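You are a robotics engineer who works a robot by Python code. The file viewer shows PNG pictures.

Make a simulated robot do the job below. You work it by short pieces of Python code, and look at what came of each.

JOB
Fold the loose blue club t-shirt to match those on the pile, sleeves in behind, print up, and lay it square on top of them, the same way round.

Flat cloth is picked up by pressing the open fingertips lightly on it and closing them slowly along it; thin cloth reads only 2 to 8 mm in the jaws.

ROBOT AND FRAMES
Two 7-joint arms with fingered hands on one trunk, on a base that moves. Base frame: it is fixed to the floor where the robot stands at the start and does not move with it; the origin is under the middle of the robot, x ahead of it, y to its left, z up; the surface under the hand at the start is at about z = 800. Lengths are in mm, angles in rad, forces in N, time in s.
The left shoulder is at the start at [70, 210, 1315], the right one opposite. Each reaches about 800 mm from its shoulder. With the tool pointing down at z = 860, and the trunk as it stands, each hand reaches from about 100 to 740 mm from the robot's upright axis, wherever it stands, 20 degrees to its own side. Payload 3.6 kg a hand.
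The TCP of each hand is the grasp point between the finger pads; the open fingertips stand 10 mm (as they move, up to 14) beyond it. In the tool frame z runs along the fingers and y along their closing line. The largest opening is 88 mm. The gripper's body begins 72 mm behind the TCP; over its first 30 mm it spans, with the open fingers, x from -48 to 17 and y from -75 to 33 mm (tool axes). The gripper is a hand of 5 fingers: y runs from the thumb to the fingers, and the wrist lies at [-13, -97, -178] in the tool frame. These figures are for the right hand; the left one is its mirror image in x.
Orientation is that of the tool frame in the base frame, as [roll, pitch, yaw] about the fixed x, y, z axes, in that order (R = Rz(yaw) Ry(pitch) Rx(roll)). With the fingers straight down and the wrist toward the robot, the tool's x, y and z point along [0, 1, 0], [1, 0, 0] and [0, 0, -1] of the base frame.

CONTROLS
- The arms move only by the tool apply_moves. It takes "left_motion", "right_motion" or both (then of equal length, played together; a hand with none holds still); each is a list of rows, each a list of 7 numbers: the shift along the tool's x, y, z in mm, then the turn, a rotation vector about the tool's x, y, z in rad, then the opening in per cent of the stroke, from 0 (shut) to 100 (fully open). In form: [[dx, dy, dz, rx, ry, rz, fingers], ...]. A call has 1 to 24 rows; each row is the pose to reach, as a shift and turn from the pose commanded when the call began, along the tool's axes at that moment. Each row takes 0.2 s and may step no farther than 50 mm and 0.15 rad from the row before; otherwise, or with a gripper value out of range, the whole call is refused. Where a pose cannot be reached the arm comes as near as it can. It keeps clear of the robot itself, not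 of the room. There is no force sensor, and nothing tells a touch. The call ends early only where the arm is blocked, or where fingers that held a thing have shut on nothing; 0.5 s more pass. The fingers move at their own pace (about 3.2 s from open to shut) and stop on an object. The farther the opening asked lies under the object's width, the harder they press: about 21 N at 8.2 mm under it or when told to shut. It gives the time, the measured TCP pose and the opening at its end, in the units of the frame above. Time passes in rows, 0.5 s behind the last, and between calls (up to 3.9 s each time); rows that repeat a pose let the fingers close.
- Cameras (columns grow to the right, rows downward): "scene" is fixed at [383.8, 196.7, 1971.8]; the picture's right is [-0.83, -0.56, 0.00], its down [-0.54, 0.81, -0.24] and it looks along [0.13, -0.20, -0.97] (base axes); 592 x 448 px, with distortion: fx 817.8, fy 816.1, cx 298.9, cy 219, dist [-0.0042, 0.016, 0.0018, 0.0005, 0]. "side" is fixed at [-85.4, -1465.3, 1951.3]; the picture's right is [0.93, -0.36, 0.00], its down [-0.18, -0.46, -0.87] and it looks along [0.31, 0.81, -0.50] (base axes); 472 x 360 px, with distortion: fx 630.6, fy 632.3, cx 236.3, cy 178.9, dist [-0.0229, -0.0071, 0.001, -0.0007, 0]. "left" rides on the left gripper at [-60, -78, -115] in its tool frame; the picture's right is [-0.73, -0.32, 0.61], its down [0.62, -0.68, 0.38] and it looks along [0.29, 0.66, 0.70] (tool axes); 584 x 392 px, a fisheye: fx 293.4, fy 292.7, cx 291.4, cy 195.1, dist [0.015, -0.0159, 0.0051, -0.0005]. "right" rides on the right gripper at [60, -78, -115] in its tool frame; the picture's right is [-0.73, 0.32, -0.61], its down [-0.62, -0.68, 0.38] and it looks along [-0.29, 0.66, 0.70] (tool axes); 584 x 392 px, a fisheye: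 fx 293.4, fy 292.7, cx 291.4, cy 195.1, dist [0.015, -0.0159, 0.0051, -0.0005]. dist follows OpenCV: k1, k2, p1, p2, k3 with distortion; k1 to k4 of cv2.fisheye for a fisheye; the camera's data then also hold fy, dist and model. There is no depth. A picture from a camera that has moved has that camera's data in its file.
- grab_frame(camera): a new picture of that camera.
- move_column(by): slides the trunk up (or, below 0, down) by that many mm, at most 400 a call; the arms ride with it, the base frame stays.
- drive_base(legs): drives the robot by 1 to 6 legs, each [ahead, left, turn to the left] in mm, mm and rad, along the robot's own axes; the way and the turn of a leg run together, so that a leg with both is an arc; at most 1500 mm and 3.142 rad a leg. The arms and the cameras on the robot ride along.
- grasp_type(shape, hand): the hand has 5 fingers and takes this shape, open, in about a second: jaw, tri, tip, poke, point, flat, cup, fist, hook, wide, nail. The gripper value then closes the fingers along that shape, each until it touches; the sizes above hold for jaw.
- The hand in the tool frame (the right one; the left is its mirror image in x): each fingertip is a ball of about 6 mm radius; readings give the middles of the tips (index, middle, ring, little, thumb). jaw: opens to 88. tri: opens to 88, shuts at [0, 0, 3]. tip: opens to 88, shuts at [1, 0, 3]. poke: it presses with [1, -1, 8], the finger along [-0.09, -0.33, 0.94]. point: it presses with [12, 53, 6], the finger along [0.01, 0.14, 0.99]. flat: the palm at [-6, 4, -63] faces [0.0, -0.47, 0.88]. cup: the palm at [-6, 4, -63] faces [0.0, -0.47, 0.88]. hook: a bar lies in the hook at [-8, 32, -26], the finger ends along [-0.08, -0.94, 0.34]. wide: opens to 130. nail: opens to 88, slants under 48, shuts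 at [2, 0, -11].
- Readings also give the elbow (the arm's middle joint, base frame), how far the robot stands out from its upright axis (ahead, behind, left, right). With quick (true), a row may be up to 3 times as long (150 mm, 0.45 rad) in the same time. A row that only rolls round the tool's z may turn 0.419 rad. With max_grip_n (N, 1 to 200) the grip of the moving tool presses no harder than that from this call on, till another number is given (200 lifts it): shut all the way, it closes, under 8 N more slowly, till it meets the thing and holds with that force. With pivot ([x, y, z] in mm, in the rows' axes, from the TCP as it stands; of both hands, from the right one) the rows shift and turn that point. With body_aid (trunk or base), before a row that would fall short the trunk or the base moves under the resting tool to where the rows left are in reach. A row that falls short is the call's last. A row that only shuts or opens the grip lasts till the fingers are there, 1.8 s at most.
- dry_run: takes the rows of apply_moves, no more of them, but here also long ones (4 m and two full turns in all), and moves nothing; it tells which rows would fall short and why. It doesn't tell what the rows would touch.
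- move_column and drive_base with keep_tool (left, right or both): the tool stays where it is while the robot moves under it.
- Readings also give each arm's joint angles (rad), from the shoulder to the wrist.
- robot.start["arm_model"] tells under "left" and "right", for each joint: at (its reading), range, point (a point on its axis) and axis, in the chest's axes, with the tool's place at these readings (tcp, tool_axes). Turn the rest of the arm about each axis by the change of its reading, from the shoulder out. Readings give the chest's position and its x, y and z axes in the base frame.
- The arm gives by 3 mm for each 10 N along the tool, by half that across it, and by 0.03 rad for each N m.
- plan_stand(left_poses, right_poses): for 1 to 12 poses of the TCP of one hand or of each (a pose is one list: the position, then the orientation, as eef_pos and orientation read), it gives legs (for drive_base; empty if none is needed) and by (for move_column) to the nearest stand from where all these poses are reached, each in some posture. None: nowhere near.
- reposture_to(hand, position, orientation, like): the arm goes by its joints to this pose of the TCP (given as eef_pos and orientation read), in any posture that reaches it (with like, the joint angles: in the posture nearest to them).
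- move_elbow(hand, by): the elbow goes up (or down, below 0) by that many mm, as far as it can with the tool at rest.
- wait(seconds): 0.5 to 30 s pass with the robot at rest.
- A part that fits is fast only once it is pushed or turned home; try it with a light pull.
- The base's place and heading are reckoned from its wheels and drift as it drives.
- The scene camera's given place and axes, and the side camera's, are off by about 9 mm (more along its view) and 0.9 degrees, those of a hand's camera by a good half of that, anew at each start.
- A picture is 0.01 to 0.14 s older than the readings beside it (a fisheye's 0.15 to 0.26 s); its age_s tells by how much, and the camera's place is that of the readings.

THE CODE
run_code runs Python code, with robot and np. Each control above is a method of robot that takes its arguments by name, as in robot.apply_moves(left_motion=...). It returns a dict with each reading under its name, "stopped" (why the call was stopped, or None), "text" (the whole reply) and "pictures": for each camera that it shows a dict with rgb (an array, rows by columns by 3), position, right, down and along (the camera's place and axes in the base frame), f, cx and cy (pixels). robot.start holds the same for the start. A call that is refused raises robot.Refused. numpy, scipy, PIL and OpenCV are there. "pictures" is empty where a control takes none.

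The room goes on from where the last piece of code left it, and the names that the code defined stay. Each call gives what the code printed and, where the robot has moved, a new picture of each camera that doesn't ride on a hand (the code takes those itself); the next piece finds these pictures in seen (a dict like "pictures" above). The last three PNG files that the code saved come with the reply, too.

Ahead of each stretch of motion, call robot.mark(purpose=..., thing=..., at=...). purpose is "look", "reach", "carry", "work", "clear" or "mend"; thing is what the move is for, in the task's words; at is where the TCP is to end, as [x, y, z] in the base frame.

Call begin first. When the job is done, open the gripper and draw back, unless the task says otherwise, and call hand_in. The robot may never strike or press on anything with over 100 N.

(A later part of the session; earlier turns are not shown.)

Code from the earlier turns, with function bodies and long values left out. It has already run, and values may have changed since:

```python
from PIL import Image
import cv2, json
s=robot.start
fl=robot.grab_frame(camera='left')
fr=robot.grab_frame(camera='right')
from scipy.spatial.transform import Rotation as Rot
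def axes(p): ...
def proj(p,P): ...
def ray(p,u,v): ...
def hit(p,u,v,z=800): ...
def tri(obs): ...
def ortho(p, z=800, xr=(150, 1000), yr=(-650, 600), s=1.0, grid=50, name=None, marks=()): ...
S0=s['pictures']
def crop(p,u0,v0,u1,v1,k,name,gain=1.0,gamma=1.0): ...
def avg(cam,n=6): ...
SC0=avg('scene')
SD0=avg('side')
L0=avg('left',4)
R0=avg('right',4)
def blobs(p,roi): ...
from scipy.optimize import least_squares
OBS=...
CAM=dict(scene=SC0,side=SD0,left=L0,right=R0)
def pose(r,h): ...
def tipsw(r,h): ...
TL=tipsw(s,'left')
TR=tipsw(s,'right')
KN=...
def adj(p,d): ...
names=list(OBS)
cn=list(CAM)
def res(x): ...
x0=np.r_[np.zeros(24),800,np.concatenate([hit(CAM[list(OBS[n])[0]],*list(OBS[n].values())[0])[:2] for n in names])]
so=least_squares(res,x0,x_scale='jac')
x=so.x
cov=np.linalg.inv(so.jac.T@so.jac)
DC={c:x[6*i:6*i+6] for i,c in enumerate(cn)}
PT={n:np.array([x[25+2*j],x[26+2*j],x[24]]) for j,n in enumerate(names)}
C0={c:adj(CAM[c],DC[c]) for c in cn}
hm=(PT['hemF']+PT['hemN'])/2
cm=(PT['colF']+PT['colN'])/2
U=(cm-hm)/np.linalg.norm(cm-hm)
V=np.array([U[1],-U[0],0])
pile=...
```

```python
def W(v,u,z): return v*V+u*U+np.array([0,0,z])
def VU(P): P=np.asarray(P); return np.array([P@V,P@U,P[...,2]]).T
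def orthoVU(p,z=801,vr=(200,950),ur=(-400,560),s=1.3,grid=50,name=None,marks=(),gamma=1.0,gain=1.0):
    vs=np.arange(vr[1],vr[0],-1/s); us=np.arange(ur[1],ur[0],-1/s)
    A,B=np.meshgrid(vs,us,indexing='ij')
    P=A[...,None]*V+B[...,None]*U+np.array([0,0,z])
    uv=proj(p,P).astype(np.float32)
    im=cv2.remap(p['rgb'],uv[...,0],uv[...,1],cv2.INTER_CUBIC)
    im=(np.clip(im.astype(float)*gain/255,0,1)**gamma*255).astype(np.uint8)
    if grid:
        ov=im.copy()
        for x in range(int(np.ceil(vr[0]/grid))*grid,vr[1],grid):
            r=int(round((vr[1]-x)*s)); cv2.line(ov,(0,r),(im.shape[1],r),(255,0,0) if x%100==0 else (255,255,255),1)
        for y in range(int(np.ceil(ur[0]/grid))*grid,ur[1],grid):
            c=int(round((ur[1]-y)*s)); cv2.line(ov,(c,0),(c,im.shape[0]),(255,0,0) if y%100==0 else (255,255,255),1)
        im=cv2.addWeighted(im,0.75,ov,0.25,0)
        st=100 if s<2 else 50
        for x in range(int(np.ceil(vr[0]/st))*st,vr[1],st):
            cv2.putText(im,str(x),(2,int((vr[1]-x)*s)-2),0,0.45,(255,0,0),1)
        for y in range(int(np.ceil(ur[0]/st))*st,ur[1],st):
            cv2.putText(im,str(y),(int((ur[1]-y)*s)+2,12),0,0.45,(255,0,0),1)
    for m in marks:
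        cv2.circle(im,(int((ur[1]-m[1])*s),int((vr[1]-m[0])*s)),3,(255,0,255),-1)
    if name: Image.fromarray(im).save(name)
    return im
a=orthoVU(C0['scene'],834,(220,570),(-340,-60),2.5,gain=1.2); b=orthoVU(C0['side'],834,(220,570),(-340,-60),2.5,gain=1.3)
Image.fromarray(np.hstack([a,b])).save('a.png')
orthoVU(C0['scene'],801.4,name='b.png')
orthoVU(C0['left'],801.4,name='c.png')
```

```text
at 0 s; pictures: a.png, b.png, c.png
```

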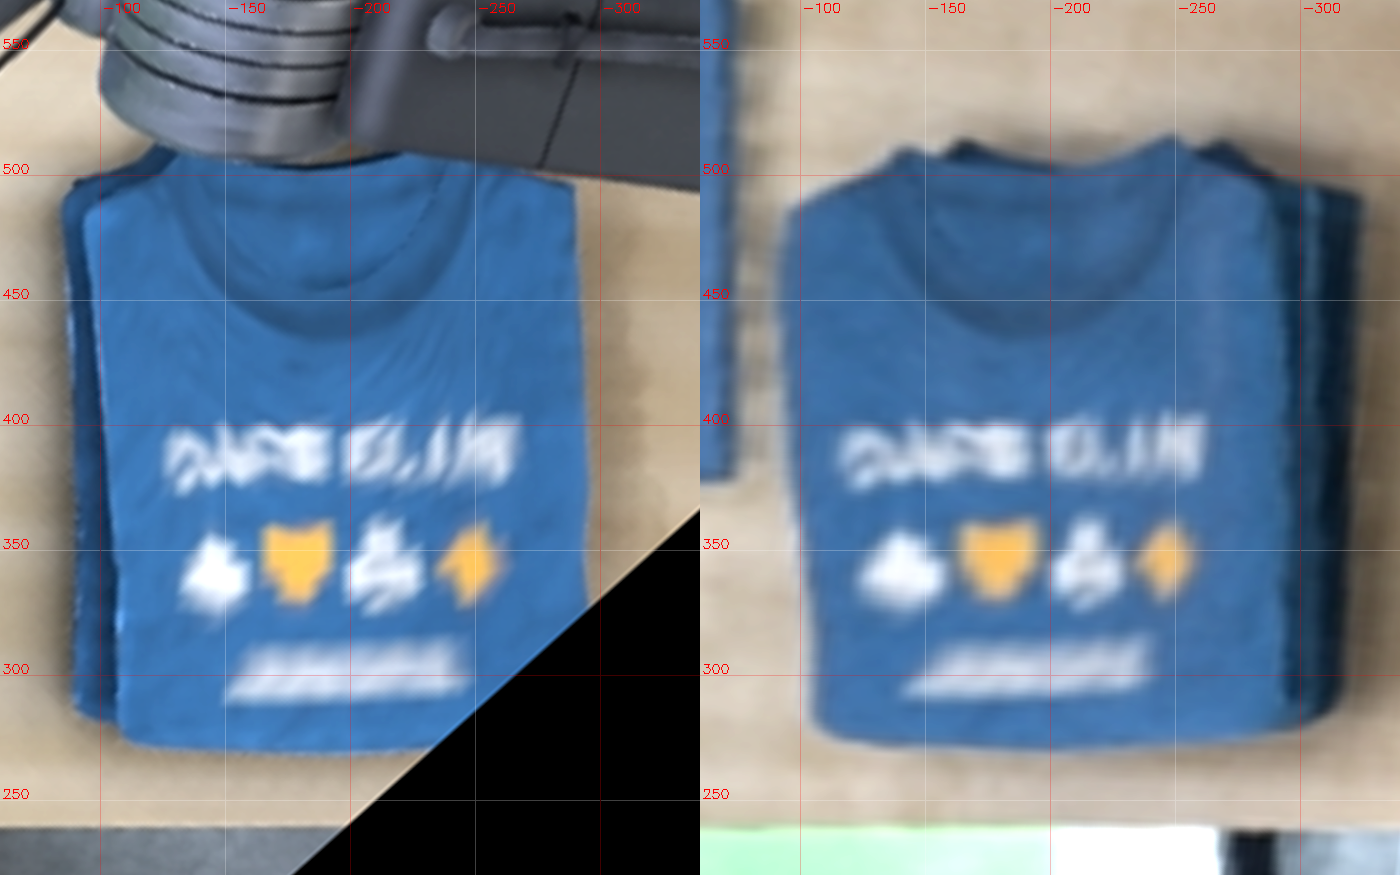

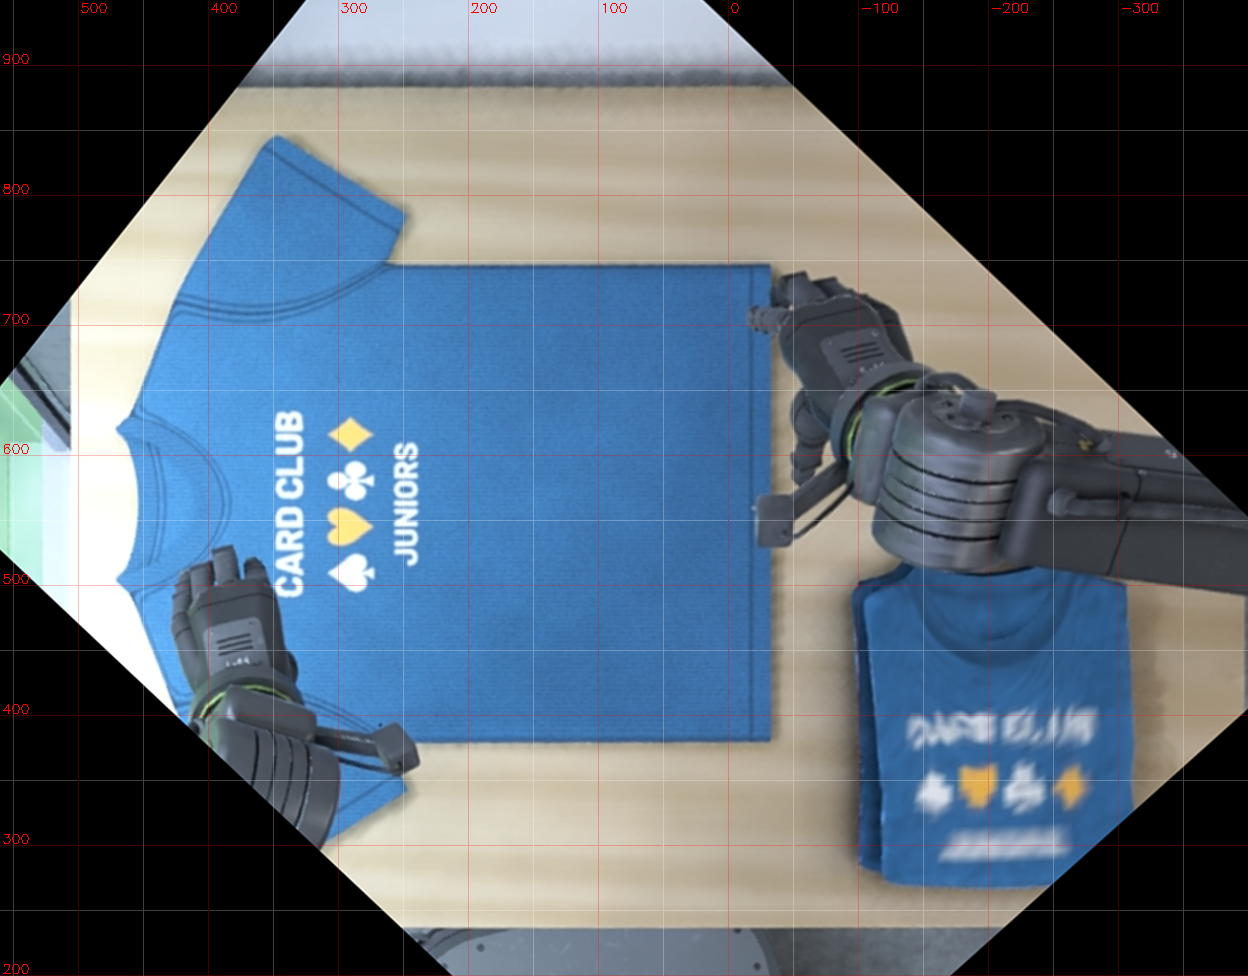

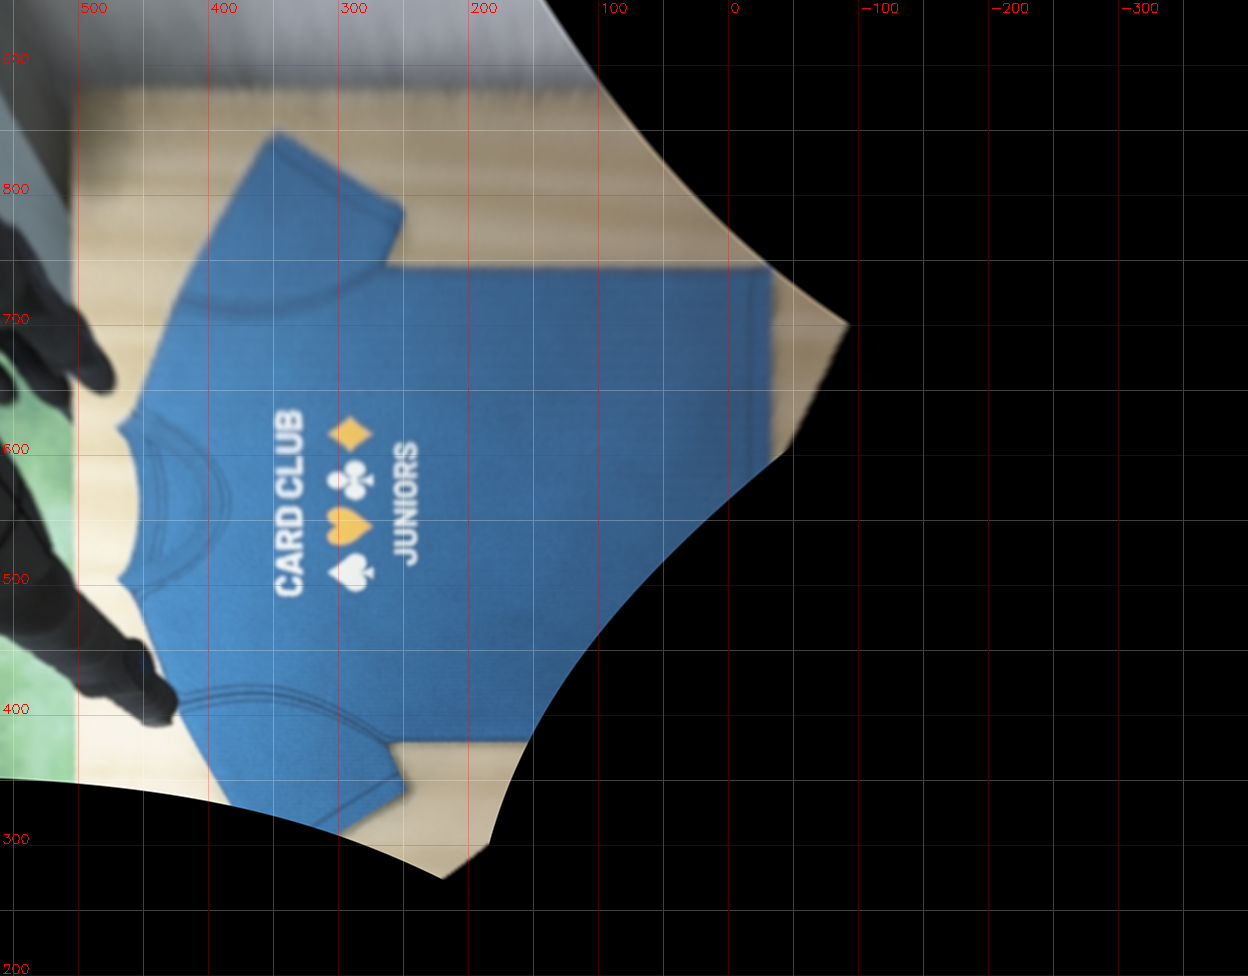

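```python
AM=s['arm_model']
def fk(h,q):
    m=AM[h]; R=np.eye(3); t=np.zeros(3); pts=[]
    for i in range(7):
        a=np.array(m['axis'][i]); a/=np.linalg.norm(a); p=np.array(m['point'][i])
        pts.append(R@p+t)
        Ri=Rot.from_rotvec(a*(q[i]-m['at'][i])).as_matrix()
        t=R@(p-Ri@p)+t; R=R@Ri
    return R@np.array(m['tcp'])+t, R@np.array(m['tool_axes']).T, np.array(pts)
print(fk('left',AM['left']['at'])[1].round(2))
# window plane and base outline
for uv in ((20,336),(80,335),(160,328),(20,352),(160,343)):
    print('window foot',uv,VU(hit(C0['side'],*uv,0)).round())
for z in (150,250,350):
    print(z,[hit(SC0,u/2.5,v/2.5,z).round().tolist() for u,v in ((1265,785),(1370,830),(1470,920),(990,1040),(955,1110))])
crop(SC0,360,290,592,448,5,'a.png',1.2,0.7)
crop(SD0,0,0,472,360,2.6,'b.png',1.0,0.7)
def rots(yaw=0,tilt=0,roll=0):
    # yaw: closing line turned from +V to the left; tilt: fingers point ahead; roll about the closing line
    R=np.array([U,V,[0,0,-1]]).T
    R=Rot.from_rotvec([0,0,np.radians(yaw)]).as_matrix()@R
    return R@Rot.from_rotvec([-np.radians(tilt),0,0]).as_matrix()@Rot.from_rotvec([0,np.radians(roll),0]).as_matrix()
print(VU(rots(0,30)[:,2]),VU(rots(90,0)[:,1]),VU(rots(0,0,10)[:,2]))
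def p6(P,R): return list(map(float,P))+list(map(float,Rot.from_matrix(R).as_euler('xyz')))
print(robot.plan_stand(left_poses=[p6(W(660,415,805),rots(0,-25)),p6(W(464,415,805),rots())],right_poses=[p6(W(660,-15,805),rots(0,-25)),p6(W(464,-15,805),rots())]))
```

```text
[[ 0.  1.  0.]
 [ 1. -0.  0.]
 [ 0.  0. -1.]]
window foot (20, 336) [-426.  696.    0.]
window foot (80, 335) [-166.  670.    0.]
window foot (160, 328) [182. 670.   0.]
window foot (20, 352) [-410.  598.   -0.]
window foot (160, 343) [180. 578.  -0.]
150 [[127.0, -251.0, 150.0], [30.0, -268.0, 150.0], [-82.0, -248.0, 150.0], [214.0, 73.0, 150.0], [208.0, 140.0, 150.0]]
250 [[141.0, -226.0, 250.0], [49.0, -242.0, 250.0], [-56.0, -223.0, 250.0], [223.0, 80.0, 250.0], [217.0, 143.0, 250.0]]
350 [[156.0, -201.0, 350.0], [69.0, -217.0, 350.0], [-31.0, -199.0, 350.0], [232.0, 87.0, 350.0], [227.0, 146.0, 350.0]]
[ 5.00000000e-01  1.69390931e-18 -8.66025404e-01] [2.26202027e-16 1.00000000e+00 0.00000000e+00] [-2.91038364e-18  1.73648178e-01 -9.84807753e-01]
{'stopped': None, 'text': 'legs: [[225.0, 0.0, 0.0]]\nby: -100.0', 'legs': [[225.0, 0.0, 0.0]], 'by': -100.0, 'pictures': {}}
at 0 s; pictures: scene, side, a.png, b.png
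```

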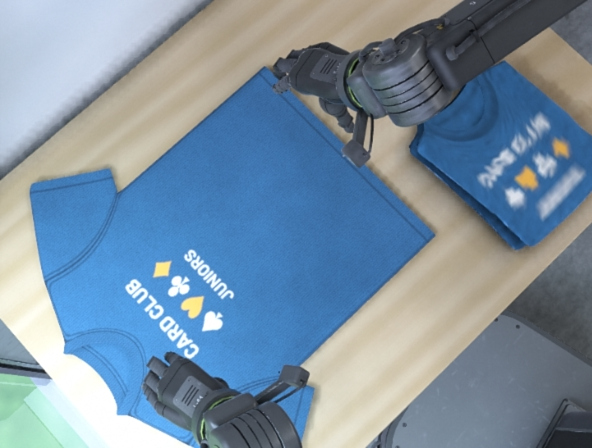

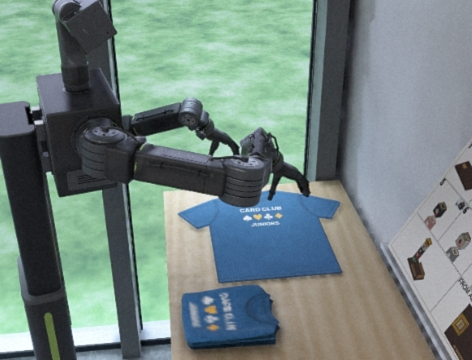

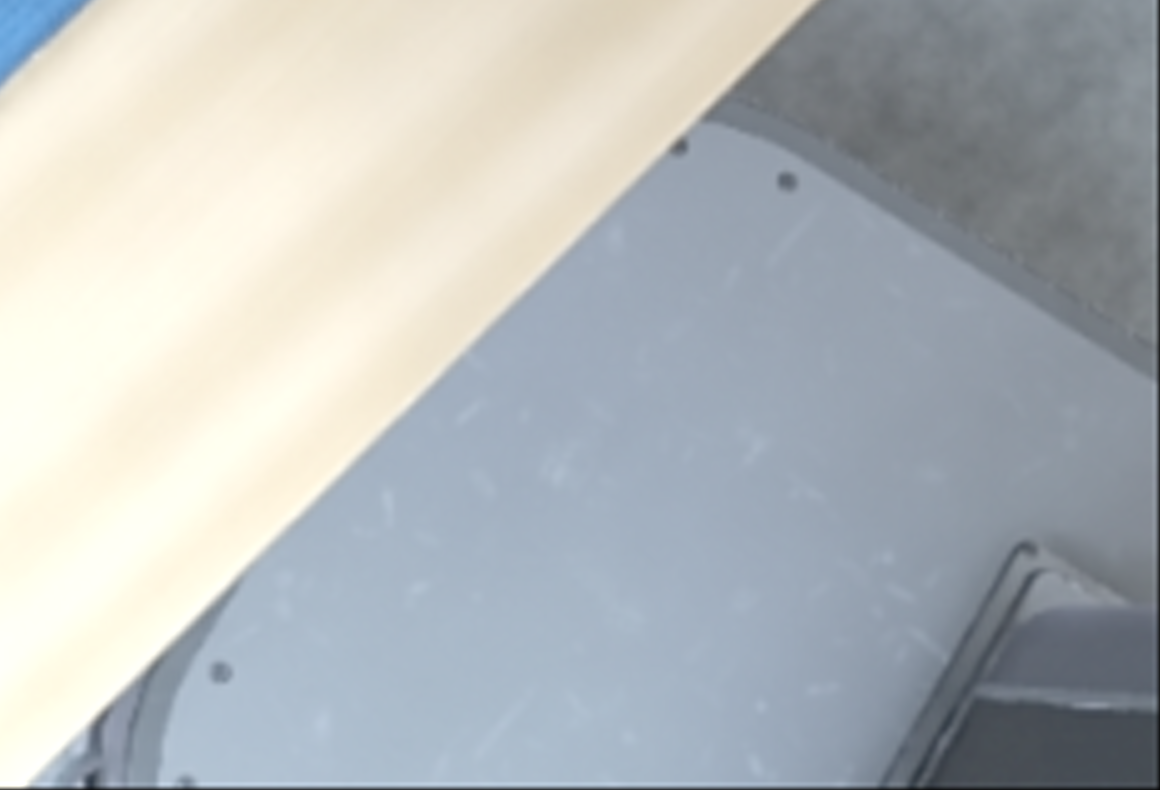

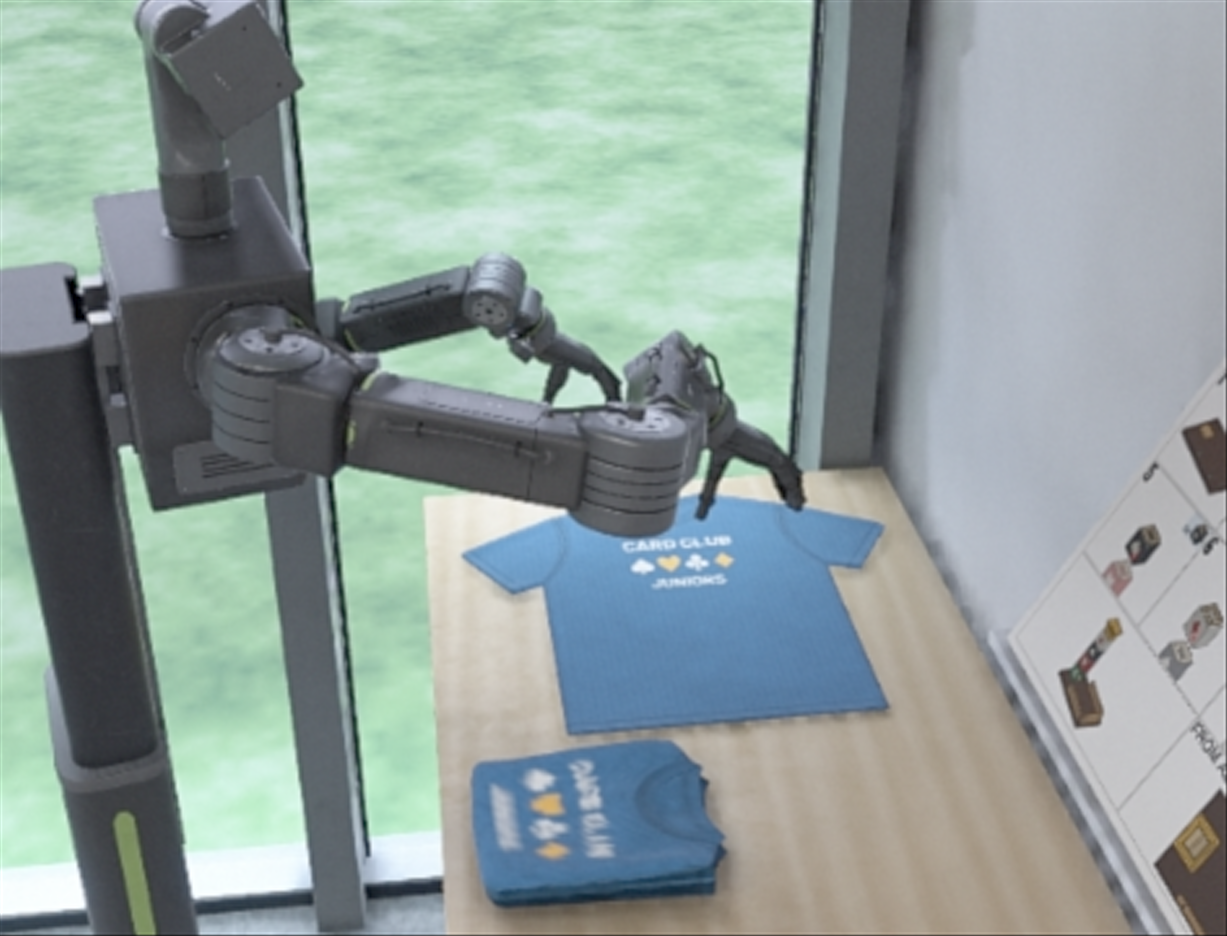

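```python
for uv in ((319/2.6,929/2.6),(365/2.6,925/2.6),(370/2.6,880/2.6)):
    print('post foot',VU(hit(C0['side'],*uv,0)).round())
def ik(h,P,R,q0,chestP,chestR,elb=None):
    lo,hi=np.array(AM[h]['range']).T
    Pc=chestR.T@(P-chestP); Rc=chestR.T@R
    def f(q):
        p,Rr,pts=fk(h,q)
        return np.r_[(p-Pc),200*Rot.from_matrix(Rr@Rc.T).as_rotvec(),0.3*(q-q0), 0.5*((q-(lo+hi)/2)/((hi-lo)/2))**5]
    so=least_squares(f,np.clip(q0,lo+.021,hi-.021),bounds=(lo+.02,hi-.02),max_nfev=40)
    p,Rr,pts=fk(h,so.x)
    return so.x,np.linalg.norm(so.fun[:6]),chestR@pts[3]+chestP
def chest(v,u,hd,z):
    a=np.arctan2(V[1],V[0])+np.radians(hd)
    return W(v,u,z),Rot.from_rotvec([0,0,a]).as_matrix()
def test(seq,ch,q0=None):
    q={h:np.array(AM[h]['at']) for h in AM} if q0 is None else dict(q0)
    for nm,L,Rr in seq:
        o=nm.ljust(8)
        for h,(P,R) in (('left',L),('right',Rr)):
            q[h],e,el=ik(h,P,R,q[h],*ch)
            o+=f' | e{e:5.1f} q4 {q[h][3]:.2f} q6 {q[h][5]:.2f} el {VU(el).round().astype(int)}'
        print(o)
    return q
def both(v,z,t): return (W(v,415,z),rots(0,t)),(W(v,-15,z),rots(0,t))
seq=[('pin1',*both(464,810,0)),('up1',*both(570,1000,25)),('dn1',*both(350,810,30)),('pin2',*both(545,810,0)),('up2',*both(330,995,0)),('mid2',*both(440,920,-12)),('dn2',*both(545,810,-25))]
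for st in ((0,0,13.5,1315),(0,0,0,1315),(0,0,0,1250),(20,0,0,1280)):
    print(st); test(seq,chest(*st))
```

```text
post foot [ 23. 514.   0.]
post foot [ 96. 514.   0.]
post foot [104. 615.   0.]
(0, 0, 13.5, 1315)
pin1     | e  0.0 q4 1.22 q6 -0.73 el [  88  388 1068] | e  0.0 q4 1.67 q6 -1.20 el [ 352 -277 1141]
up1      | e  0.0 q4 1.46 q6 -0.68 el [ 118  400 1087] | e  0.0 q4 1.93 q6 -1.39 el [ 310 -304 1107]
dn1      | e  0.0 q4 1.49 q6 0.14 el [ -60  411 1086] | e  0.0 q4 1.71 q6 -1.27 el [ 116 -292 1025]
pin2     | e  0.0 q4 0.71 q6 -0.62 el [ 187  360 1101] | e  0.0 q4 1.40 q6 -1.08 el [ 265 -247 1053]
up2      | e  0.0 q4 2.16 q6 -1.06 el [ -55  473 1155] | e  2.1 q4 2.49 q6 -1.39 el [ -32  -94 1061]
mid2     | e  0.0 q4 1.55 q6 -1.16 el [  91  451 1126] | e 17.9 q4 2.02 q6 -1.39 el [  87  -76 1030]
dn2      | e 25.5 q4 0.19 q6 -0.85 el [ 265  320 1164] | e  0.0 q4 1.09 q6 -1.33 el [ 254 -109 1053]
(0, 0, 0, 1315)
pin1     | e  0.0 q4 1.40 q6 -0.66 el [  92  414 1086] | e  0.0 q4 1.48 q6 -1.12 el [ 303 -276 1129]
up1      | e  0.0 q4 1.65 q6 -0.63 el [ 115  426 1101] | e  0.0 q4 1.73 q6 -1.33 el [ 335 -301 1195]
dn1      | e  0.0 q4 1.55 q6 0.22 el [ -46  404 1104] | e  0.0 q4 1.63 q6 -1.26 el [ 109 -292 1021]
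pin2     | e  0.0 q4 1.04 q6 -0.68 el [ 175  380 1083] | e  0.0 q4 1.14 q6 -0.99 el [ 254 -230 1072]
up2      | e  0.0 q4 2.26 q6 -1.14 el [ -56  422 1128] | e  0.0 q4 2.35 q6 -1.37 el [ 368 -191 1374]
mid2     | e  0.0 q4 1.73 q6 -1.14 el [  91  456 1131] | e  0.0 q4 1.80 q6 -1.06 el [ 368 -267 1282]
dn2      | e  0.0 q4 0.42 q6 -1.01 el [ 284  336 1137] | e  0.0 q4 0.65 q6 -0.90 el [ 332 -179 1163]
(0, 0, 0, 1250)
pin1     | e  0.0 q4 1.62 q6 -0.81 el [  79  436 1041] | e  0.0 q4 1.70 q6 -1.22 el [ 335 -287 1120]
up1      | e  0.0 q4 1.77 q6 -0.77 el [ 121  446 1060] | e  0.0 q4 1.84 q6 -1.35 el [ 362 -295 1230]
dn1      | e  0.0 q4 1.81 q6 0.05 el [ -76  407 1061] | e  0.0 q4 1.89 q6 -1.29 el [  90 -304  958]
pin2     | e  0.0 q4 1.30 q6 -0.88 el [ 159  398 1025] | e  0.0 q4 1.38 q6 -1.20 el [ 251 -243 1005]
up2      | e  0.0 q4 2.35 q6 -1.23 el [ -49  452 1099] | e  0.0 q4 2.44 q6 -1.32 el [ 349 -207 1372]
mid2     | e  0.0 q4 1.85 q6 -1.17 el [  96  489 1122] | e  0.0 q4 1.93 q6 -1.07 el [ 368 -271 1276]
dn2      | e  0.0 q4 0.87 q6 -1.17 el [ 251  393 1084] | e  0.0 q4 0.99 q6 -0.97 el [ 357 -218 1149]
(20, 0, 0, 1280)
pin1     | e  0.0 q4 1.59 q6 -0.66 el [  92  449 1085] | e  0.0 q4 1.67 q6 -1.23 el [ 340 -286 1122]
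up1      | e  0.0 q4 1.79 q6 -0.63 el [ 117  460 1102] | e  0.0 q4 1.87 q6 -1.38 el [ 384 -286 1256]
dn1      | e  0.0 q4 1.72 q6 0.15 el [ -58  401 1087] | e  0.0 q4 1.80 q6 -1.28 el [ 102 -302  986]
pin2     | e  0.0 q4 1.29 q6 -0.79 el [ 163  399 1050] | e  0.0 q4 1.37 q6 -1.15 el [ 257 -246 1026]
up2      | e  0.0 q4 2.35 q6 -1.20 el [ -53  426 1110] | e  0.0 q4 2.45 q6 -1.35 el [ 375 -176 1382]
mid2     | e  0.0 q4 1.87 q6 -1.14 el [  95  479 1131] | e  0.0 q4 1.94 q6 -1.08 el [ 390 -265 1286]
dn2      | e  0.0 q4 0.90 q6 -1.14 el [ 254  389 1094] | e  0.0 q4 1.01 q6 -0.93 el [ 372 -219 1164]
at 0 s; pictures: none, as the robot has not moved
```

```python
CMD={h:pose(s,h) for h in('left','right')}
def row(h,P,R,g,base=None):
    P0,R0_=base or CMD[h]
    return list(map(float,R0_.T@(P-P0)))+list(map(float,Rot.from_matrix(R0_.T@R).as_rotvec()))+[float(g)]
r=robot.dry_run(left_motion=[row('left',*L,57) for _,L,_R in seq],right_motion=[row('right',*_R,57) for _,L,_R in seq])
print({k:v for k,v in r.items() if k!='pictures'})
for v in (700,800,860):
    print(v,robot.plan_stand(left_poses=[p6(W(v,300,805),rots(0,-25))],right_poses=[p6(W(v,-100,805),rots(0,-25))])['text'])
```

```text
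{'stopped': None, 'text': 'left hand would fall short: row 7 (row 7: the arm is stretched; short by 25.0 mm and 0.035 rad; the last pose is in reach with the trunk moved by -100.0 mm; with body_aid the robot looks for a place from which the rows are in reach)\nleft fingertips at the last pose, as now bent (base frame): [[667.0, 261.0, 788.0], [671.0, 274.0, 787.0], [675.0, 287.0, 790.0], [683.0, 299.0, 805.0], [581.0, 286.0, 831.0]]\nright fingertips at the last pose, as now bent (base frame): [[569.0, -148.0, 788.0], [566.0, -161.0, 787.0], [564.0, -175.0, 790.0], [566.0, -189.0, 805.0], [481.0, -132.0, 831.0]]', 'left hand would fall short': 'row 7 (row 7: the arm is stretched; short by 25.0 mm and 0.035 rad; the last pose is in reach with the trunk moved by -100.0 mm; with body_aid the robot looks for a place from which the rows are in reach)', 'left fingertips at the last pose, as now bent (base frame)': [[667.0, 261.0, 788.0], [671.0, 274.0, 787.0], [675.0, 287.0, 790.0], [683.0, 299.0, 805.0], [581.0, 286.0, 831.0]], 'right fingertips at the last pose, as now bent (base frame)': [[569.0, -148.0, 788.0], [566.0, -161.0, 787.0], [564.0, -175.0, 790.0], [566.0, -189.0, 805.0], [481.0, -132.0, 831.0]]}
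700 legs: [[225.0, 0.0, 0.0]]
by: -200.0
800 legs: [[225.0, 0.0, 0.0], [0.0, 0.0, -0.262]]
by: -300.0
860 legs: [[225.0, 0.0, 0.0], [0.0, 0.0, -0.262]]
by: -300.0
at 0 s; pictures: scene, side
```

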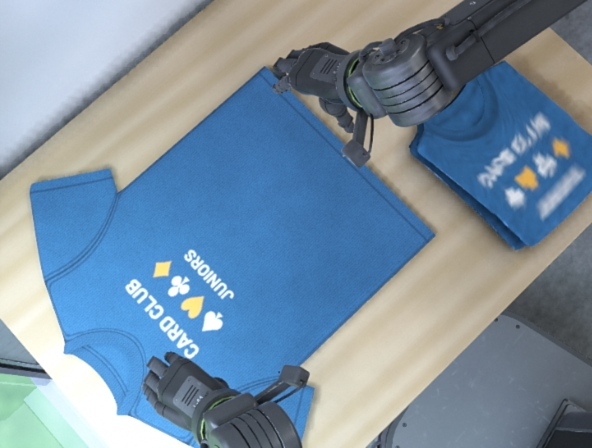

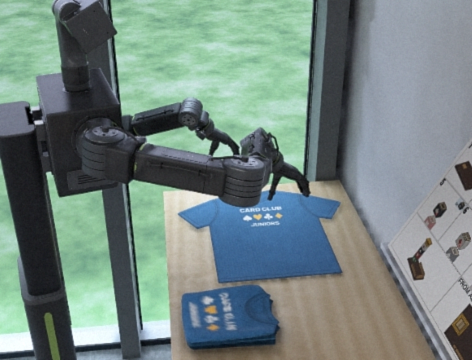

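```python
seq=[('pin1',*both(661,810,0)),('up1',*both(495,990,5)),('mid1',*both(600,875,-12)),('dn1',*both(688,812,-25)),('pin2',*both(510,810,0)),('up2',*both(720,985,25)),('mid2',*both(620,890,30)),('dn2',*both(525,812,32))]
for st in ((165,-15,0,1315),(165,-15,0,1280),(175,-10,0,1315)):
    print(st); q=test(seq,chest(*st))
def pair(vc,uc,z,yaw,t=0,half=80,roll=6,dy=6):
    a=np.radians(yaw); e=np.array([-np.sin(a),np.cos(a)])
    return (W(vc+half*e[0],uc+half*e[1],z),rots(yaw-dy,t,-roll)),(W(vc-half*e[0],uc-half*e[1],z),rots(yaw+dy,t,roll))
seq3=[('pin3',*pair(610,223,812,90)),('up3a',*pair(610,223,950,90,5)),('up3',*pair(610,223,1070,90,15)),('c1',*pair(580,50,1110,50,20)),('c2',*pair(530,-195,1100,0,20)),('ld',*pair(400,-195,970,0,25)),('dn3',*pair(285,-197,850,0,30))]
for st in ((165,-15,0,1400),(100,-100,20,1400),(60,-120,25,1400),(20,-120,15,1400),(0,-150,10,1400)):
    print(st); test(seq3,chest(*st),q)
```

```text
(165, -15, 0, 1315)
pin1     | e  0.0 q4 1.23 q6 -0.63 el [ 292  398 1091] | e  0.0 q4 1.33 q6 -1.05 el [ 475 -267 1131]
up1      | e  0.0 q4 2.22 q6 -1.06 el [  97  386 1115] | e  0.0 q4 2.31 q6 -1.39 el [ 523 -154 1383]
mid1     | e  0.0 q4 1.59 q6 -1.11 el [ 251  411 1097] | e  0.0 q4 1.68 q6 -1.03 el [ 530 -259 1248]
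dn1      | e  0.0 q4 0.66 q6 -1.09 el [ 415  343 1117] | e  0.0 q4 0.82 q6 -0.92 el [ 500 -206 1166]
pin2     | e  0.0 q4 1.69 q6 -0.60 el [ 145  399 1101] | e  0.0 q4 1.77 q6 -1.39 el [ 478 -271 1136]
up2      | e  0.0 q4 1.63 q6 -0.59 el [ 265  408 1095] | e  0.0 q4 1.72 q6 -1.36 el [ 506 -301 1198]
mid2     | e  0.0 q4 1.64 q6 -0.11 el [ 174  406 1098] | e  0.0 q4 1.72 q6 -1.31 el [ 363 -303 1048]
dn2      | e  0.0 q4 1.48 q6 0.31 el [ 136  405 1111] | e  0.0 q4 1.57 q6 -1.22 el [ 267 -289 1016]
(165, -15, 0, 1280)
pin1     | e  0.0 q4 1.37 q6 -0.78 el [ 280  396 1052] | e  0.0 q4 1.46 q6 -1.12 el [ 489 -278 1120]
up1      | e  0.0 q4 2.28 q6 -1.12 el [  99  400 1092] | e  0.0 q4 2.38 q6 -1.36 el [ 514 -160 1385]
mid1     | e  0.0 q4 1.68 q6 -1.09 el [ 252  443 1099] | e  0.0 q4 1.77 q6 -1.05 el [ 535 -262 1245]
dn1      | e  0.0 q4 0.86 q6 -1.15 el [ 399  376 1095] | e  0.0 q4 0.99 q6 -0.96 el [ 514 -225 1158]
pin2     | e  0.0 q4 1.81 q6 -0.38 el [ 193  481 1173] | e  0.0 q4 1.89 q6 -1.39 el [ 516 -238 1163]
up2      | e  0.0 q4 1.71 q6 -0.44 el [ 272  472 1153] | e  0.0 q4 1.79 q6 -1.36 el [ 533 -282 1248]
mid2     | e  0.0 q4 1.76 q6 -0.16 el [ 170  428 1088] | e  0.0 q4 1.84 q6 -1.31 el [ 345 -302 1004]
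dn2      | e  0.0 q4 1.64 q6 0.17 el [ 109  390 1076] | e  0.0 q4 1.72 q6 -1.17 el [ 241 -291  979]
(175, -10, 0, 1315)
pin1     | e  0.0 q4 1.29 q6 -0.62 el [ 292  409 1094] | e  0.0 q4 1.38 q6 -1.08 el [ 483 -270 1130]
up1      | e  0.0 q4 2.25 q6 -1.05 el [  97  385 1116] | e  0.0 q4 2.34 q6 -1.39 el [ 529 -137 1388]
mid1     | e  0.0 q4 1.64 q6 -1.11 el [ 251  418 1097] | e  0.0 q4 1.72 q6 -1.04 el [ 540 -257 1251]
dn1      | e  0.0 q4 0.78 q6 -1.11 el [ 408  358 1109] | e  0.0 q4 0.91 q6 -0.92 el [ 513 -215 1169]
pin2     | e  0.0 q4 1.72 q6 -0.51 el [ 155  427 1126] | e  0.0 q4 1.80 q6 -1.39 el [ 502 -251 1154]
up2      | e  0.0 q4 1.68 q6 -0.53 el [ 264  431 1113] | e  0.0 q4 1.76 q6 -1.39 el [ 524 -296 1217]
mid2     | e  0.0 q4 1.68 q6 -0.11 el [ 175  411 1101] | e  0.0 q4 1.76 q6 -1.29 el [ 357 -302 1042]
dn2      | e  0.0 q4 1.51 q6 0.29 el [ 132  399 1107] | e  0.0 q4 1.59 q6 -1.20 el [ 263 -288 1015]
(165, -15, 0, 1400)
pin3     | e  0.0 q4 1.42 q6 -1.18 el [ 218  132 1099] | e113.0 q4 0.26 q6 0.51 el [ 431  -84 1213]
up3a     | e  0.0 q4 1.92 q6 -1.39 el [ 197   82 1116] | e 53.3 q4 0.32 q6 0.74 el [ 465  -84 1258]
up3      | e 31.4 q4 2.22 q6 -1.39 el [ 172   77 1122] | e 16.4 q4 0.31 q6 0.95 el [ 488  -84 1304]
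c1       | e  0.0 q4 2.35 q6 -1.31 el [ 124   83 1134] | e  0.1 q4 1.91 q6 -0.27 el [ 510 -354 1432]
c2       | e  0.0 q4 2.10 q6 -1.19 el [ 185  108 1108] | e  0.0 q4 2.49 q6 -0.76 el [ 245 -533 1381]
ld       | e  0.0 q4 1.84 q6 -0.98 el [ 116  195 1115] | e  0.0 q4 2.19 q6 -1.16 el [ 256 -518 1306]
dn3      | e  0.0 q4 1.17 q6 -1.13 el [ 106  172 1120] | e  0.0 q4 1.53 q6 -1.28 el [ 166 -459 1210]
(100, -100, 20, 1400)
pin3     | e  0.1 q4 0.80 q6 -1.01 el [ 235   97 1129] | e133.3 q4 0.19 q6 -0.43 el [ 421 -108 1221]
up3a     | e  0.0 q4 1.44 q6 -1.34 el [ 200   58 1119] | e 71.9 q4 0.19 q6 -0.67 el [ 448  -99 1266]
up3      | e 15.3 q4 1.74 q6 -1.39 el [ 196   32 1124] | e 33.7 q4 0.19 q6 -0.88 el [ 470 -100 1308]
c1       | e  0.0 q4 2.08 q6 -1.30 el [ 128   29 1108] | e146.7 q4 0.05 q6 -1.25 el [ 510 -179 1301]
c2       | e  0.0 q4 1.94 q6 -1.15 el [ 151   57 1105] | e 15.1 q4 2.49 q6 1.02 el [ 349 -561 1395]
ld       | e  0.0 q4 1.90 q6 -0.85 el [  52  155 1097] | e  0.0 q4 2.23 q6 1.26 el [ 271 -551 1269]
dn3      | e  0.0 q4 1.45 q6 -0.91 el [  29  168 1102] | e  0.0 q4 1.57 q6 1.20 el [ 142 -487 1196]
(60, -120, 25, 1400)
pin3     | e 13.5 q4 0.19 q6 -0.82 el [ 258  116 1193] | e150.6 q4 0.19 q6 0.38 el [ 399 -117 1224]
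up3a     | e  0.0 q4 1.12 q6 -1.31 el [ 199   71 1143] | e 89.8 q4 0.19 q6 0.60 el [ 426 -108 1268]
up3      | e 13.1 q4 1.47 q6 -1.39 el [ 192   42 1144] | e 51.8 q4 0.19 q6 0.80 el [ 447 -109 1310]
c1       | e  0.0 q4 1.89 q6 -1.31 el [ 126   35 1114] | e128.9 q4 0.05 q6 1.19 el [ 488 -186 1313]
c2       | e  0.0 q4 1.77 q6 -1.11 el [ 146   58 1117] | e  0.9 q4 2.49 q6 -1.07 el [ 343 -560 1396]
ld       | e  0.0 q4 1.83 q6 -0.71 el [   7  107 1093] | e  0.0 q4 2.23 q6 -1.32 el [ 285 -550 1267]
dn3      | e  0.0 q4 1.46 q6 -0.64 el [ -37  132 1102] | e  0.0 q4 1.60 q6 -1.21 el [ 140 -497 1190]
(20, -120, 15, 1400)
pin3     | e 14.5 q4 0.19 q6 -0.84 el [ 257  117 1193] | e201.5 q4 0.19 q6 -0.40 el [ 338 -142 1233]
up3a     | e  0.0 q4 1.11 q6 -1.29 el [ 200   66 1146] | e142.2 q4 0.19 q6 -0.58 el [ 361 -134 1274]
up3      | e  3.7 q4 1.43 q6 -1.39 el [ 201   29 1154] | e104.7 q4 0.19 q6 -0.74 el [ 379 -135 1313]
c1       | e  0.0 q4 1.88 q6 -1.30 el [ 125   34 1115] | e 77.6 q4 0.05 q6 -1.00 el [ 417 -200 1322]
c2       | e  0.0 q4 1.76 q6 -1.11 el [ 150   68 1118] | e241.4 q4 0.05 q6 -1.33 el [ 407 -385 1270]
ld       | e  0.0 q4 1.82 q6 -0.81 el [  37  141 1095] | e  0.0 q4 2.18 q6 0.55 el [  33 -502 1187]
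dn3      | e  0.0 q4 1.46 q6 -0.82 el [   2  158 1099] | e  0.0 q4 1.66 q6 0.70 el [   4 -473 1179]
(0, -150, 10, 1400)
pin3     | e 17.2 q4 0.19 q6 -0.78 el [ 255  101 1194] | e242.5 q4 0.19 q6 -0.34 el [ 302 -176 1239]
up3a     | e  0.0 q4 1.09 q6 -1.21 el [ 206   40 1150] | e184.0 q4 0.19 q6 -0.48 el [ 322 -168 1278]
up3      | e  0.0 q4 1.41 q6 -1.35 el [ 209    5 1159] | e146.1 q4 0.19 q6 -0.61 el [ 338 -167 1315]
c1       | e  0.0 q4 1.90 q6 -1.27 el [ 126   13 1113] | e 43.0 q4 0.05 q6 -0.82 el [ 373 -220 1326]
c2       | e  0.0 q4 1.81 q6 -1.11 el [ 141   46 1114] | e224.3 q4 0.05 q6 -1.15 el [ 394 -360 1302]
ld       | e  0.0 q4 1.87 q6 -0.79 el [  34  138 1100] | e200.6 q4 0.05 q6 -1.39 el [ 206 -349 1110]
dn3      | e  0.0 q4 1.51 q6 -0.78 el [  -7  149 1105] | e  0.0 q4 1.66 q6 -0.36 el [ -89 -316 1160]
at 0 s; pictures: none, as the robot has not moved
```

```python
import itertools
def margin(h,P,R,ch):
    cP,cR=ch; sg=1 if h=='left' else -1
    Pc=cR.T@(P-cP); Rc=cR.T@R
    w=Pc+Rc@np.array([13*sg,-97,-178]); sh=np.array([66.4,210*sg,0]); d=np.linalg.norm(w-sh)
    if d>598: return -1-(d-598)/100,d
    ax=Rc@np.array([0,0.606,0.795]); n=(w-sh)/d
    a=(308**2-293**2+d*d)/(2*d); rr=np.sqrt(max(308**2-a*a,0))
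    dn=np.array([0,0,-1.])-n*(-n[2]); dn/=np.linalg.norm(dn); out=np.cross(n,dn); out*=np.sign(out[1]*sg) if abs(out[1])>1e-6 else 1
    best=-9
    for ph in np.radians(np.arange(-10,121,10)):
        e=sh+a*n+rr*(np.cos(ph)*dn+np.sin(ph)*out); f=(w-e)/293
        best=max(best,1.41-np.arccos(np.clip(f@ax,-1,1)))
    return min(best,(598-d)/100,(d-200)/100),d
for vc in (610,500):
  outp=[]
  for v,u,hd,z,dz in itertools.product((60,110,160),(-150,-100,-50,0,50),(0,15,30,45,60),(1250,1315),(0,85)):
    m=9
    for zz,t,k in ((812,0,0),(950,8,0),(1070,20,dz)):
        L,Rr=pair(vc,223,zz,85,t)
        m=min(m,margin('left',*L,chest(v,u,hd,z+k))[0],margin('right',*Rr,chest(v,u,hd,z+k))[0])
    outp.append((round(m,2),v,u,hd,z,dz))
  outp.sort(reverse=True); print(vc,outp[:14])
```

```text
610 [(np.float64(0.11), 160, -150, 60, 1315, 85), (np.float64(0.1), 160, -100, 60, 1315, 85), (np.float64(0.07), 160, -150, 60, 1250, 85), (np.float64(0.05), 110, -100, 60, 1250, 85), (np.float64(0.04), 160, -150, 60, 1315, 0), (np.float64(0.02), 110, -150, 60, 1250, 85), (np.float64(0.01), 160, -50, 60, 1315, 85), (np.float64(0.01), 160, -100, 45, 1315, 85), (np.float64(-0.0), 110, -150, 60, 1250, 0), (np.float64(-0.01), 160, -100, 60, 1250, 85), (np.float64(-0.02), 160, -150, 45, 1250, 85), (np.float64(-0.03), 110, -50, 60, 1250, 85), (np.float64(-0.04), 160, -100, 60, 1315, 0), (np.float64(-0.04), 110, -50, 45, 1315, 85)]
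500 [(np.float64(0.18), 60, -150, 60, 1315, 85), (np.float64(0.15), 110, -150, 60, 1315, 85), (np.float64(0.09), 160, -150, 60, 1315, 85), (np.float64(0.09), 60, -100, 60, 1315, 85), (np.float64(0.06), 110, -100, 60, 1315, 85), (np.float64(0.06), 60, -150, 60, 1250, 85), (np.float64(0.04), 110, -150, 45, 1315, 85), (np.float64(0.03), 160, -150, 45, 1315, 85), (np.float64(0.03), 110, -150, 60, 1250, 85), (np.float64(0.03), 60, -150, 60, 1315, 0), (np.float64(0.01), 160, -100, 60, 1315, 85), (np.float64(0.01), 160, -150, 60, 1250, 85), (np.float64(0.0), 60, -50, 60, 1315, 85), (np.float64(0.0), 60, -100, 45, 1315, 85)]
at 0 s; pictures: none, as the robot has not moved
```

```python
def hands(vc,uc,z,yaw,yl,yr,t=0,half=80,roll=5):
    a=np.radians(yaw); e=np.array([-np.sin(a),np.cos(a)])
    return (W(vc+half*e[0],uc+half*e[1],z),rots(yaw+yl,t,-roll)),(W(vc-half*e[0],uc-half*e[1],z),rots(yaw+yr,t,roll))
for vc in (600,550):
 for yl,yr in ((-15,-5),(-25,-15)):
  outp=[]
  for v,u,hd,z in itertools.product((120,150,180),(-120,-80,-40,0),(20,35,50),(1220,1270,1315)):
    ms=[]
    for zz,t,zc,yw,uc in ((812,0,z,90,223),(1000,15,1400,90,223),(1070,22,1400,75,200)):
        L,Rr=hands(vc,uc,zz,yw,yl,yr,t)
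        ms+=[margin('left',*L,chest(v,u,hd,zc))[0],margin('right',*Rr,chest(v,u,hd,zc))[0]]
    outp.append((round(float(min(ms)),2),v,u,hd,z,np.round(ms,2).tolist()))
  outp.sort(reverse=True); print(vc,yl,yr)
  for hd in (20,35,50): print('  ',[o for o in outp if o[3]==hd][:2])
```

```text
600 -15 -5
   [(-0.01, 180, -80, 20, 1220, [0.04, 0.1, -0.01, 0.29, 0.13, 1.17]), (-0.09, 150, -40, 20, 1220, [0.04, 0.14, -0.09, 0.3, 0.04, 1.16])]
   [(0.13, 150, -120, 35, 1220, [0.19, 0.17, 0.13, 0.36, 0.25, 1.25]), (0.12, 180, -120, 35, 1270, [0.22, 0.14, 0.12, 0.56, 0.25, 1.15])]
   [(0.22, 120, -120, 50, 1270, [0.39, 0.25, 0.22, 0.64, 0.34, 1.25]), (0.22, 120, -120, 50, 1220, [0.31, 0.48, 0.22, 0.64, 0.34, 1.25])]
600 -25 -15
   [(0.09, 180, -80, 20, 1220, [0.09, 0.23, 0.15, 0.45, 0.29, 1.06]), (0.06, 150, -40, 20, 1220, [0.09, 0.27, 0.06, 0.48, 0.2, 1.15])]
   [(0.27, 150, -120, 35, 1220, [0.27, 0.3, 0.27, 0.53, 0.38, 1.02]), (0.25, 180, -120, 35, 1270, [0.29, 0.25, 0.26, 0.71, 0.38, 0.92])]
   [(0.35, 120, -120, 50, 1270, [0.49, 0.37, 0.35, 0.81, 0.46, 1.02]), (0.35, 120, -120, 50, 1220, [0.41, 0.61, 0.35, 0.81, 0.46, 1.02])]
550 -15 -5
   [(0.02, 180, -120, 20, 1220, [0.02, 0.14, 0.11, 0.35, 0.26, 1.14]), (-0.01, 150, -80, 20, 1270, [0.07, 0.01, -0.01, 0.42, 0.12, 1.22])]
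   [(0.12, 180, -120, 35, 1315, [0.28, 0.18, 0.12, 0.86, 0.26, 0.99]), (0.12, 180, -120, 35, 1270, [0.16, 0.42, 0.12, 0.86, 0.26, 0.99])]
   [(0.19, 120, -120, 50, 1315, [0.41, 0.32, 0.19, 0.97, 0.31, 1.1]), (0.19, 120, -120, 50, 1270, [0.33, 0.56, 0.19, 0.97, 0.31, 1.1])]
550 -25 -15
   [(0.15, 180, -80, 20, 1270, [0.2, 0.3, 0.15, 0.76, 0.32, 0.89]), (0.13, 150, -80, 20, 1270, [0.18, 0.13, 0.15, 0.58, 0.3, 0.99])]
   [(0.27, 180, -120, 35, 1315, [0.39, 0.28, 0.27, 1.0, 0.4, 0.75]), (0.26, 150, -120, 35, 1270, [0.26, 0.36, 0.26, 0.83, 0.39, 0.85])]
   [(0.32, 120, -120, 50, 1315, [0.49, 0.43, 0.32, 1.13, 0.43, 0.86]), (0.32, 120, -120, 50, 1270, [0.41, 0.68, 0.32, 1.13, 0.43, 0.86])]
at 0 s; pictures: none, as the robot has not moved
```

```python
HD=np.arctan2(V[1],V[0])
def leg(cur,v,u,hd):
    x0,y0,a0=cur; T=W(v,u,0); th=HD+np.radians(hd)-a0
    d=Rot.from_rotvec([0,0,-(a0+th/2)]).as_matrix()@(T-[x0,y0,0]); k=1/np.sinc(th/2/np.pi)
    return [float(d[0]*k),float(d[1]*k),float(th)]
def show(r):
    global last; last=r
    print('t',r['t'],'stopped',r['stopped'],'base',r['robot x, y, heading'],'chest z',r['chest position'][2])
    for h in('left','right'):
        P,R=pose(r,h)
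        print(h,'VUz',VU(P).round(1),'err',VU(P-CMD[h][0]).round(1),'rot',np.degrees(Rot.from_matrix(CMD[h][1].T@R).as_rotvec()).round(1),'open',r[h+'_opening'],'elb',VU(r[h+'_elbow']).round(),'q',np.round(r[h+'_joint angles'],2))
    for k in r:
        if 'short' in k or 'block' in k: print(k,r[k])
lg=leg(s['robot x, y, heading'],170,-15,0); print(lg)
robot.mark(purpose='reach',thing='the loose blue club t-shirt',at=W(661,415,810).tolist())
r=robot.drive_base(legs=[lg]); print(r['text'])
CMD={h:pose(r,h) for h in('left','right')}; show(r)
L1=avg('left',3);R1=avg('right',3)
Image.fromarray(np.vstack([L1['rgb'],R1['rgb']])).resize((876,1176),Image.BICUBIC).save('a.png')
```

```text
[165.86970293340462, -37.07294882840226, -0.2320379938632738]
t: 2.1
left_eef_pos: [700.5, 61.1, 995.1]
left_orientation: [-3.138, 0.0, 1.347]
left_opening: 87.7
left_shape: jaw
left_fingertips: [[-4.7, 48.6, 1.9], [8.9, 50.7, 3.0], [22.9, 49.6, -0.1], [36.4, 47.4, -15.1], [0.0, -49.8, 0.7]]
left_joint angles: [0.295, 0.691, -0.412, 2.047, 0.429, -1.408, 0.611]
left_elbow: [410.0, 297.0, 1090.0]
right_eef_pos: [691.0, -288.7, 1045.2]
right_orientation: [-3.138, 0.0, 1.347]
right_opening: 87.7
right_shape: jaw
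right_fingertips: [[4.5, 49.2, 1.2], [-8.9, 49.9, 3.4], [-23.2, 49.9, -0.1], [-36.9, 47.8, -15.9], [0.1, -50.0, 0.2]]
right_joint angles: [1.45, 0.658, -1.7, 1.799, 0.791, -1.187, 1.344]
right_elbow: [397.0, -492.0, 1280.0]
trunk travel left (down, up): [-851.0, 89.0]
robot x, y, heading: [157.4, -53.9, -0.221]
stands out: [630.0, 270.0, 470.0, 440.0]
chest position: [165.0, -55.1, 1314.9]
chest axes: [[0.9752, -0.2211, -0.0041], [0.2211, 0.9753, 0.0], [0.004, -0.0009, 1.0]]
t 2.1 stopped None base [157.4, -53.9, -0.221] chest z 1314.9
left VUz [666.8 223.2 995.1] err [0. 0. 0.] rot [0. 0. 0.] open 87.7 elb [ 329.  385. 1090.] q [ 0.3   0.69 -0.41  2.05  0.43 -1.41  0.61]
right VUz [ 739.4 -119.1 1045.2] err [0. 0. 0.] rot [0. 0. 0.] open 87.7 elb [ 501. -386. 1280.] q [ 1.45  0.66 -1.7   1.8   0.79 -1.19  1.34]
at 2 s; pictures: scene, side, a.png
```

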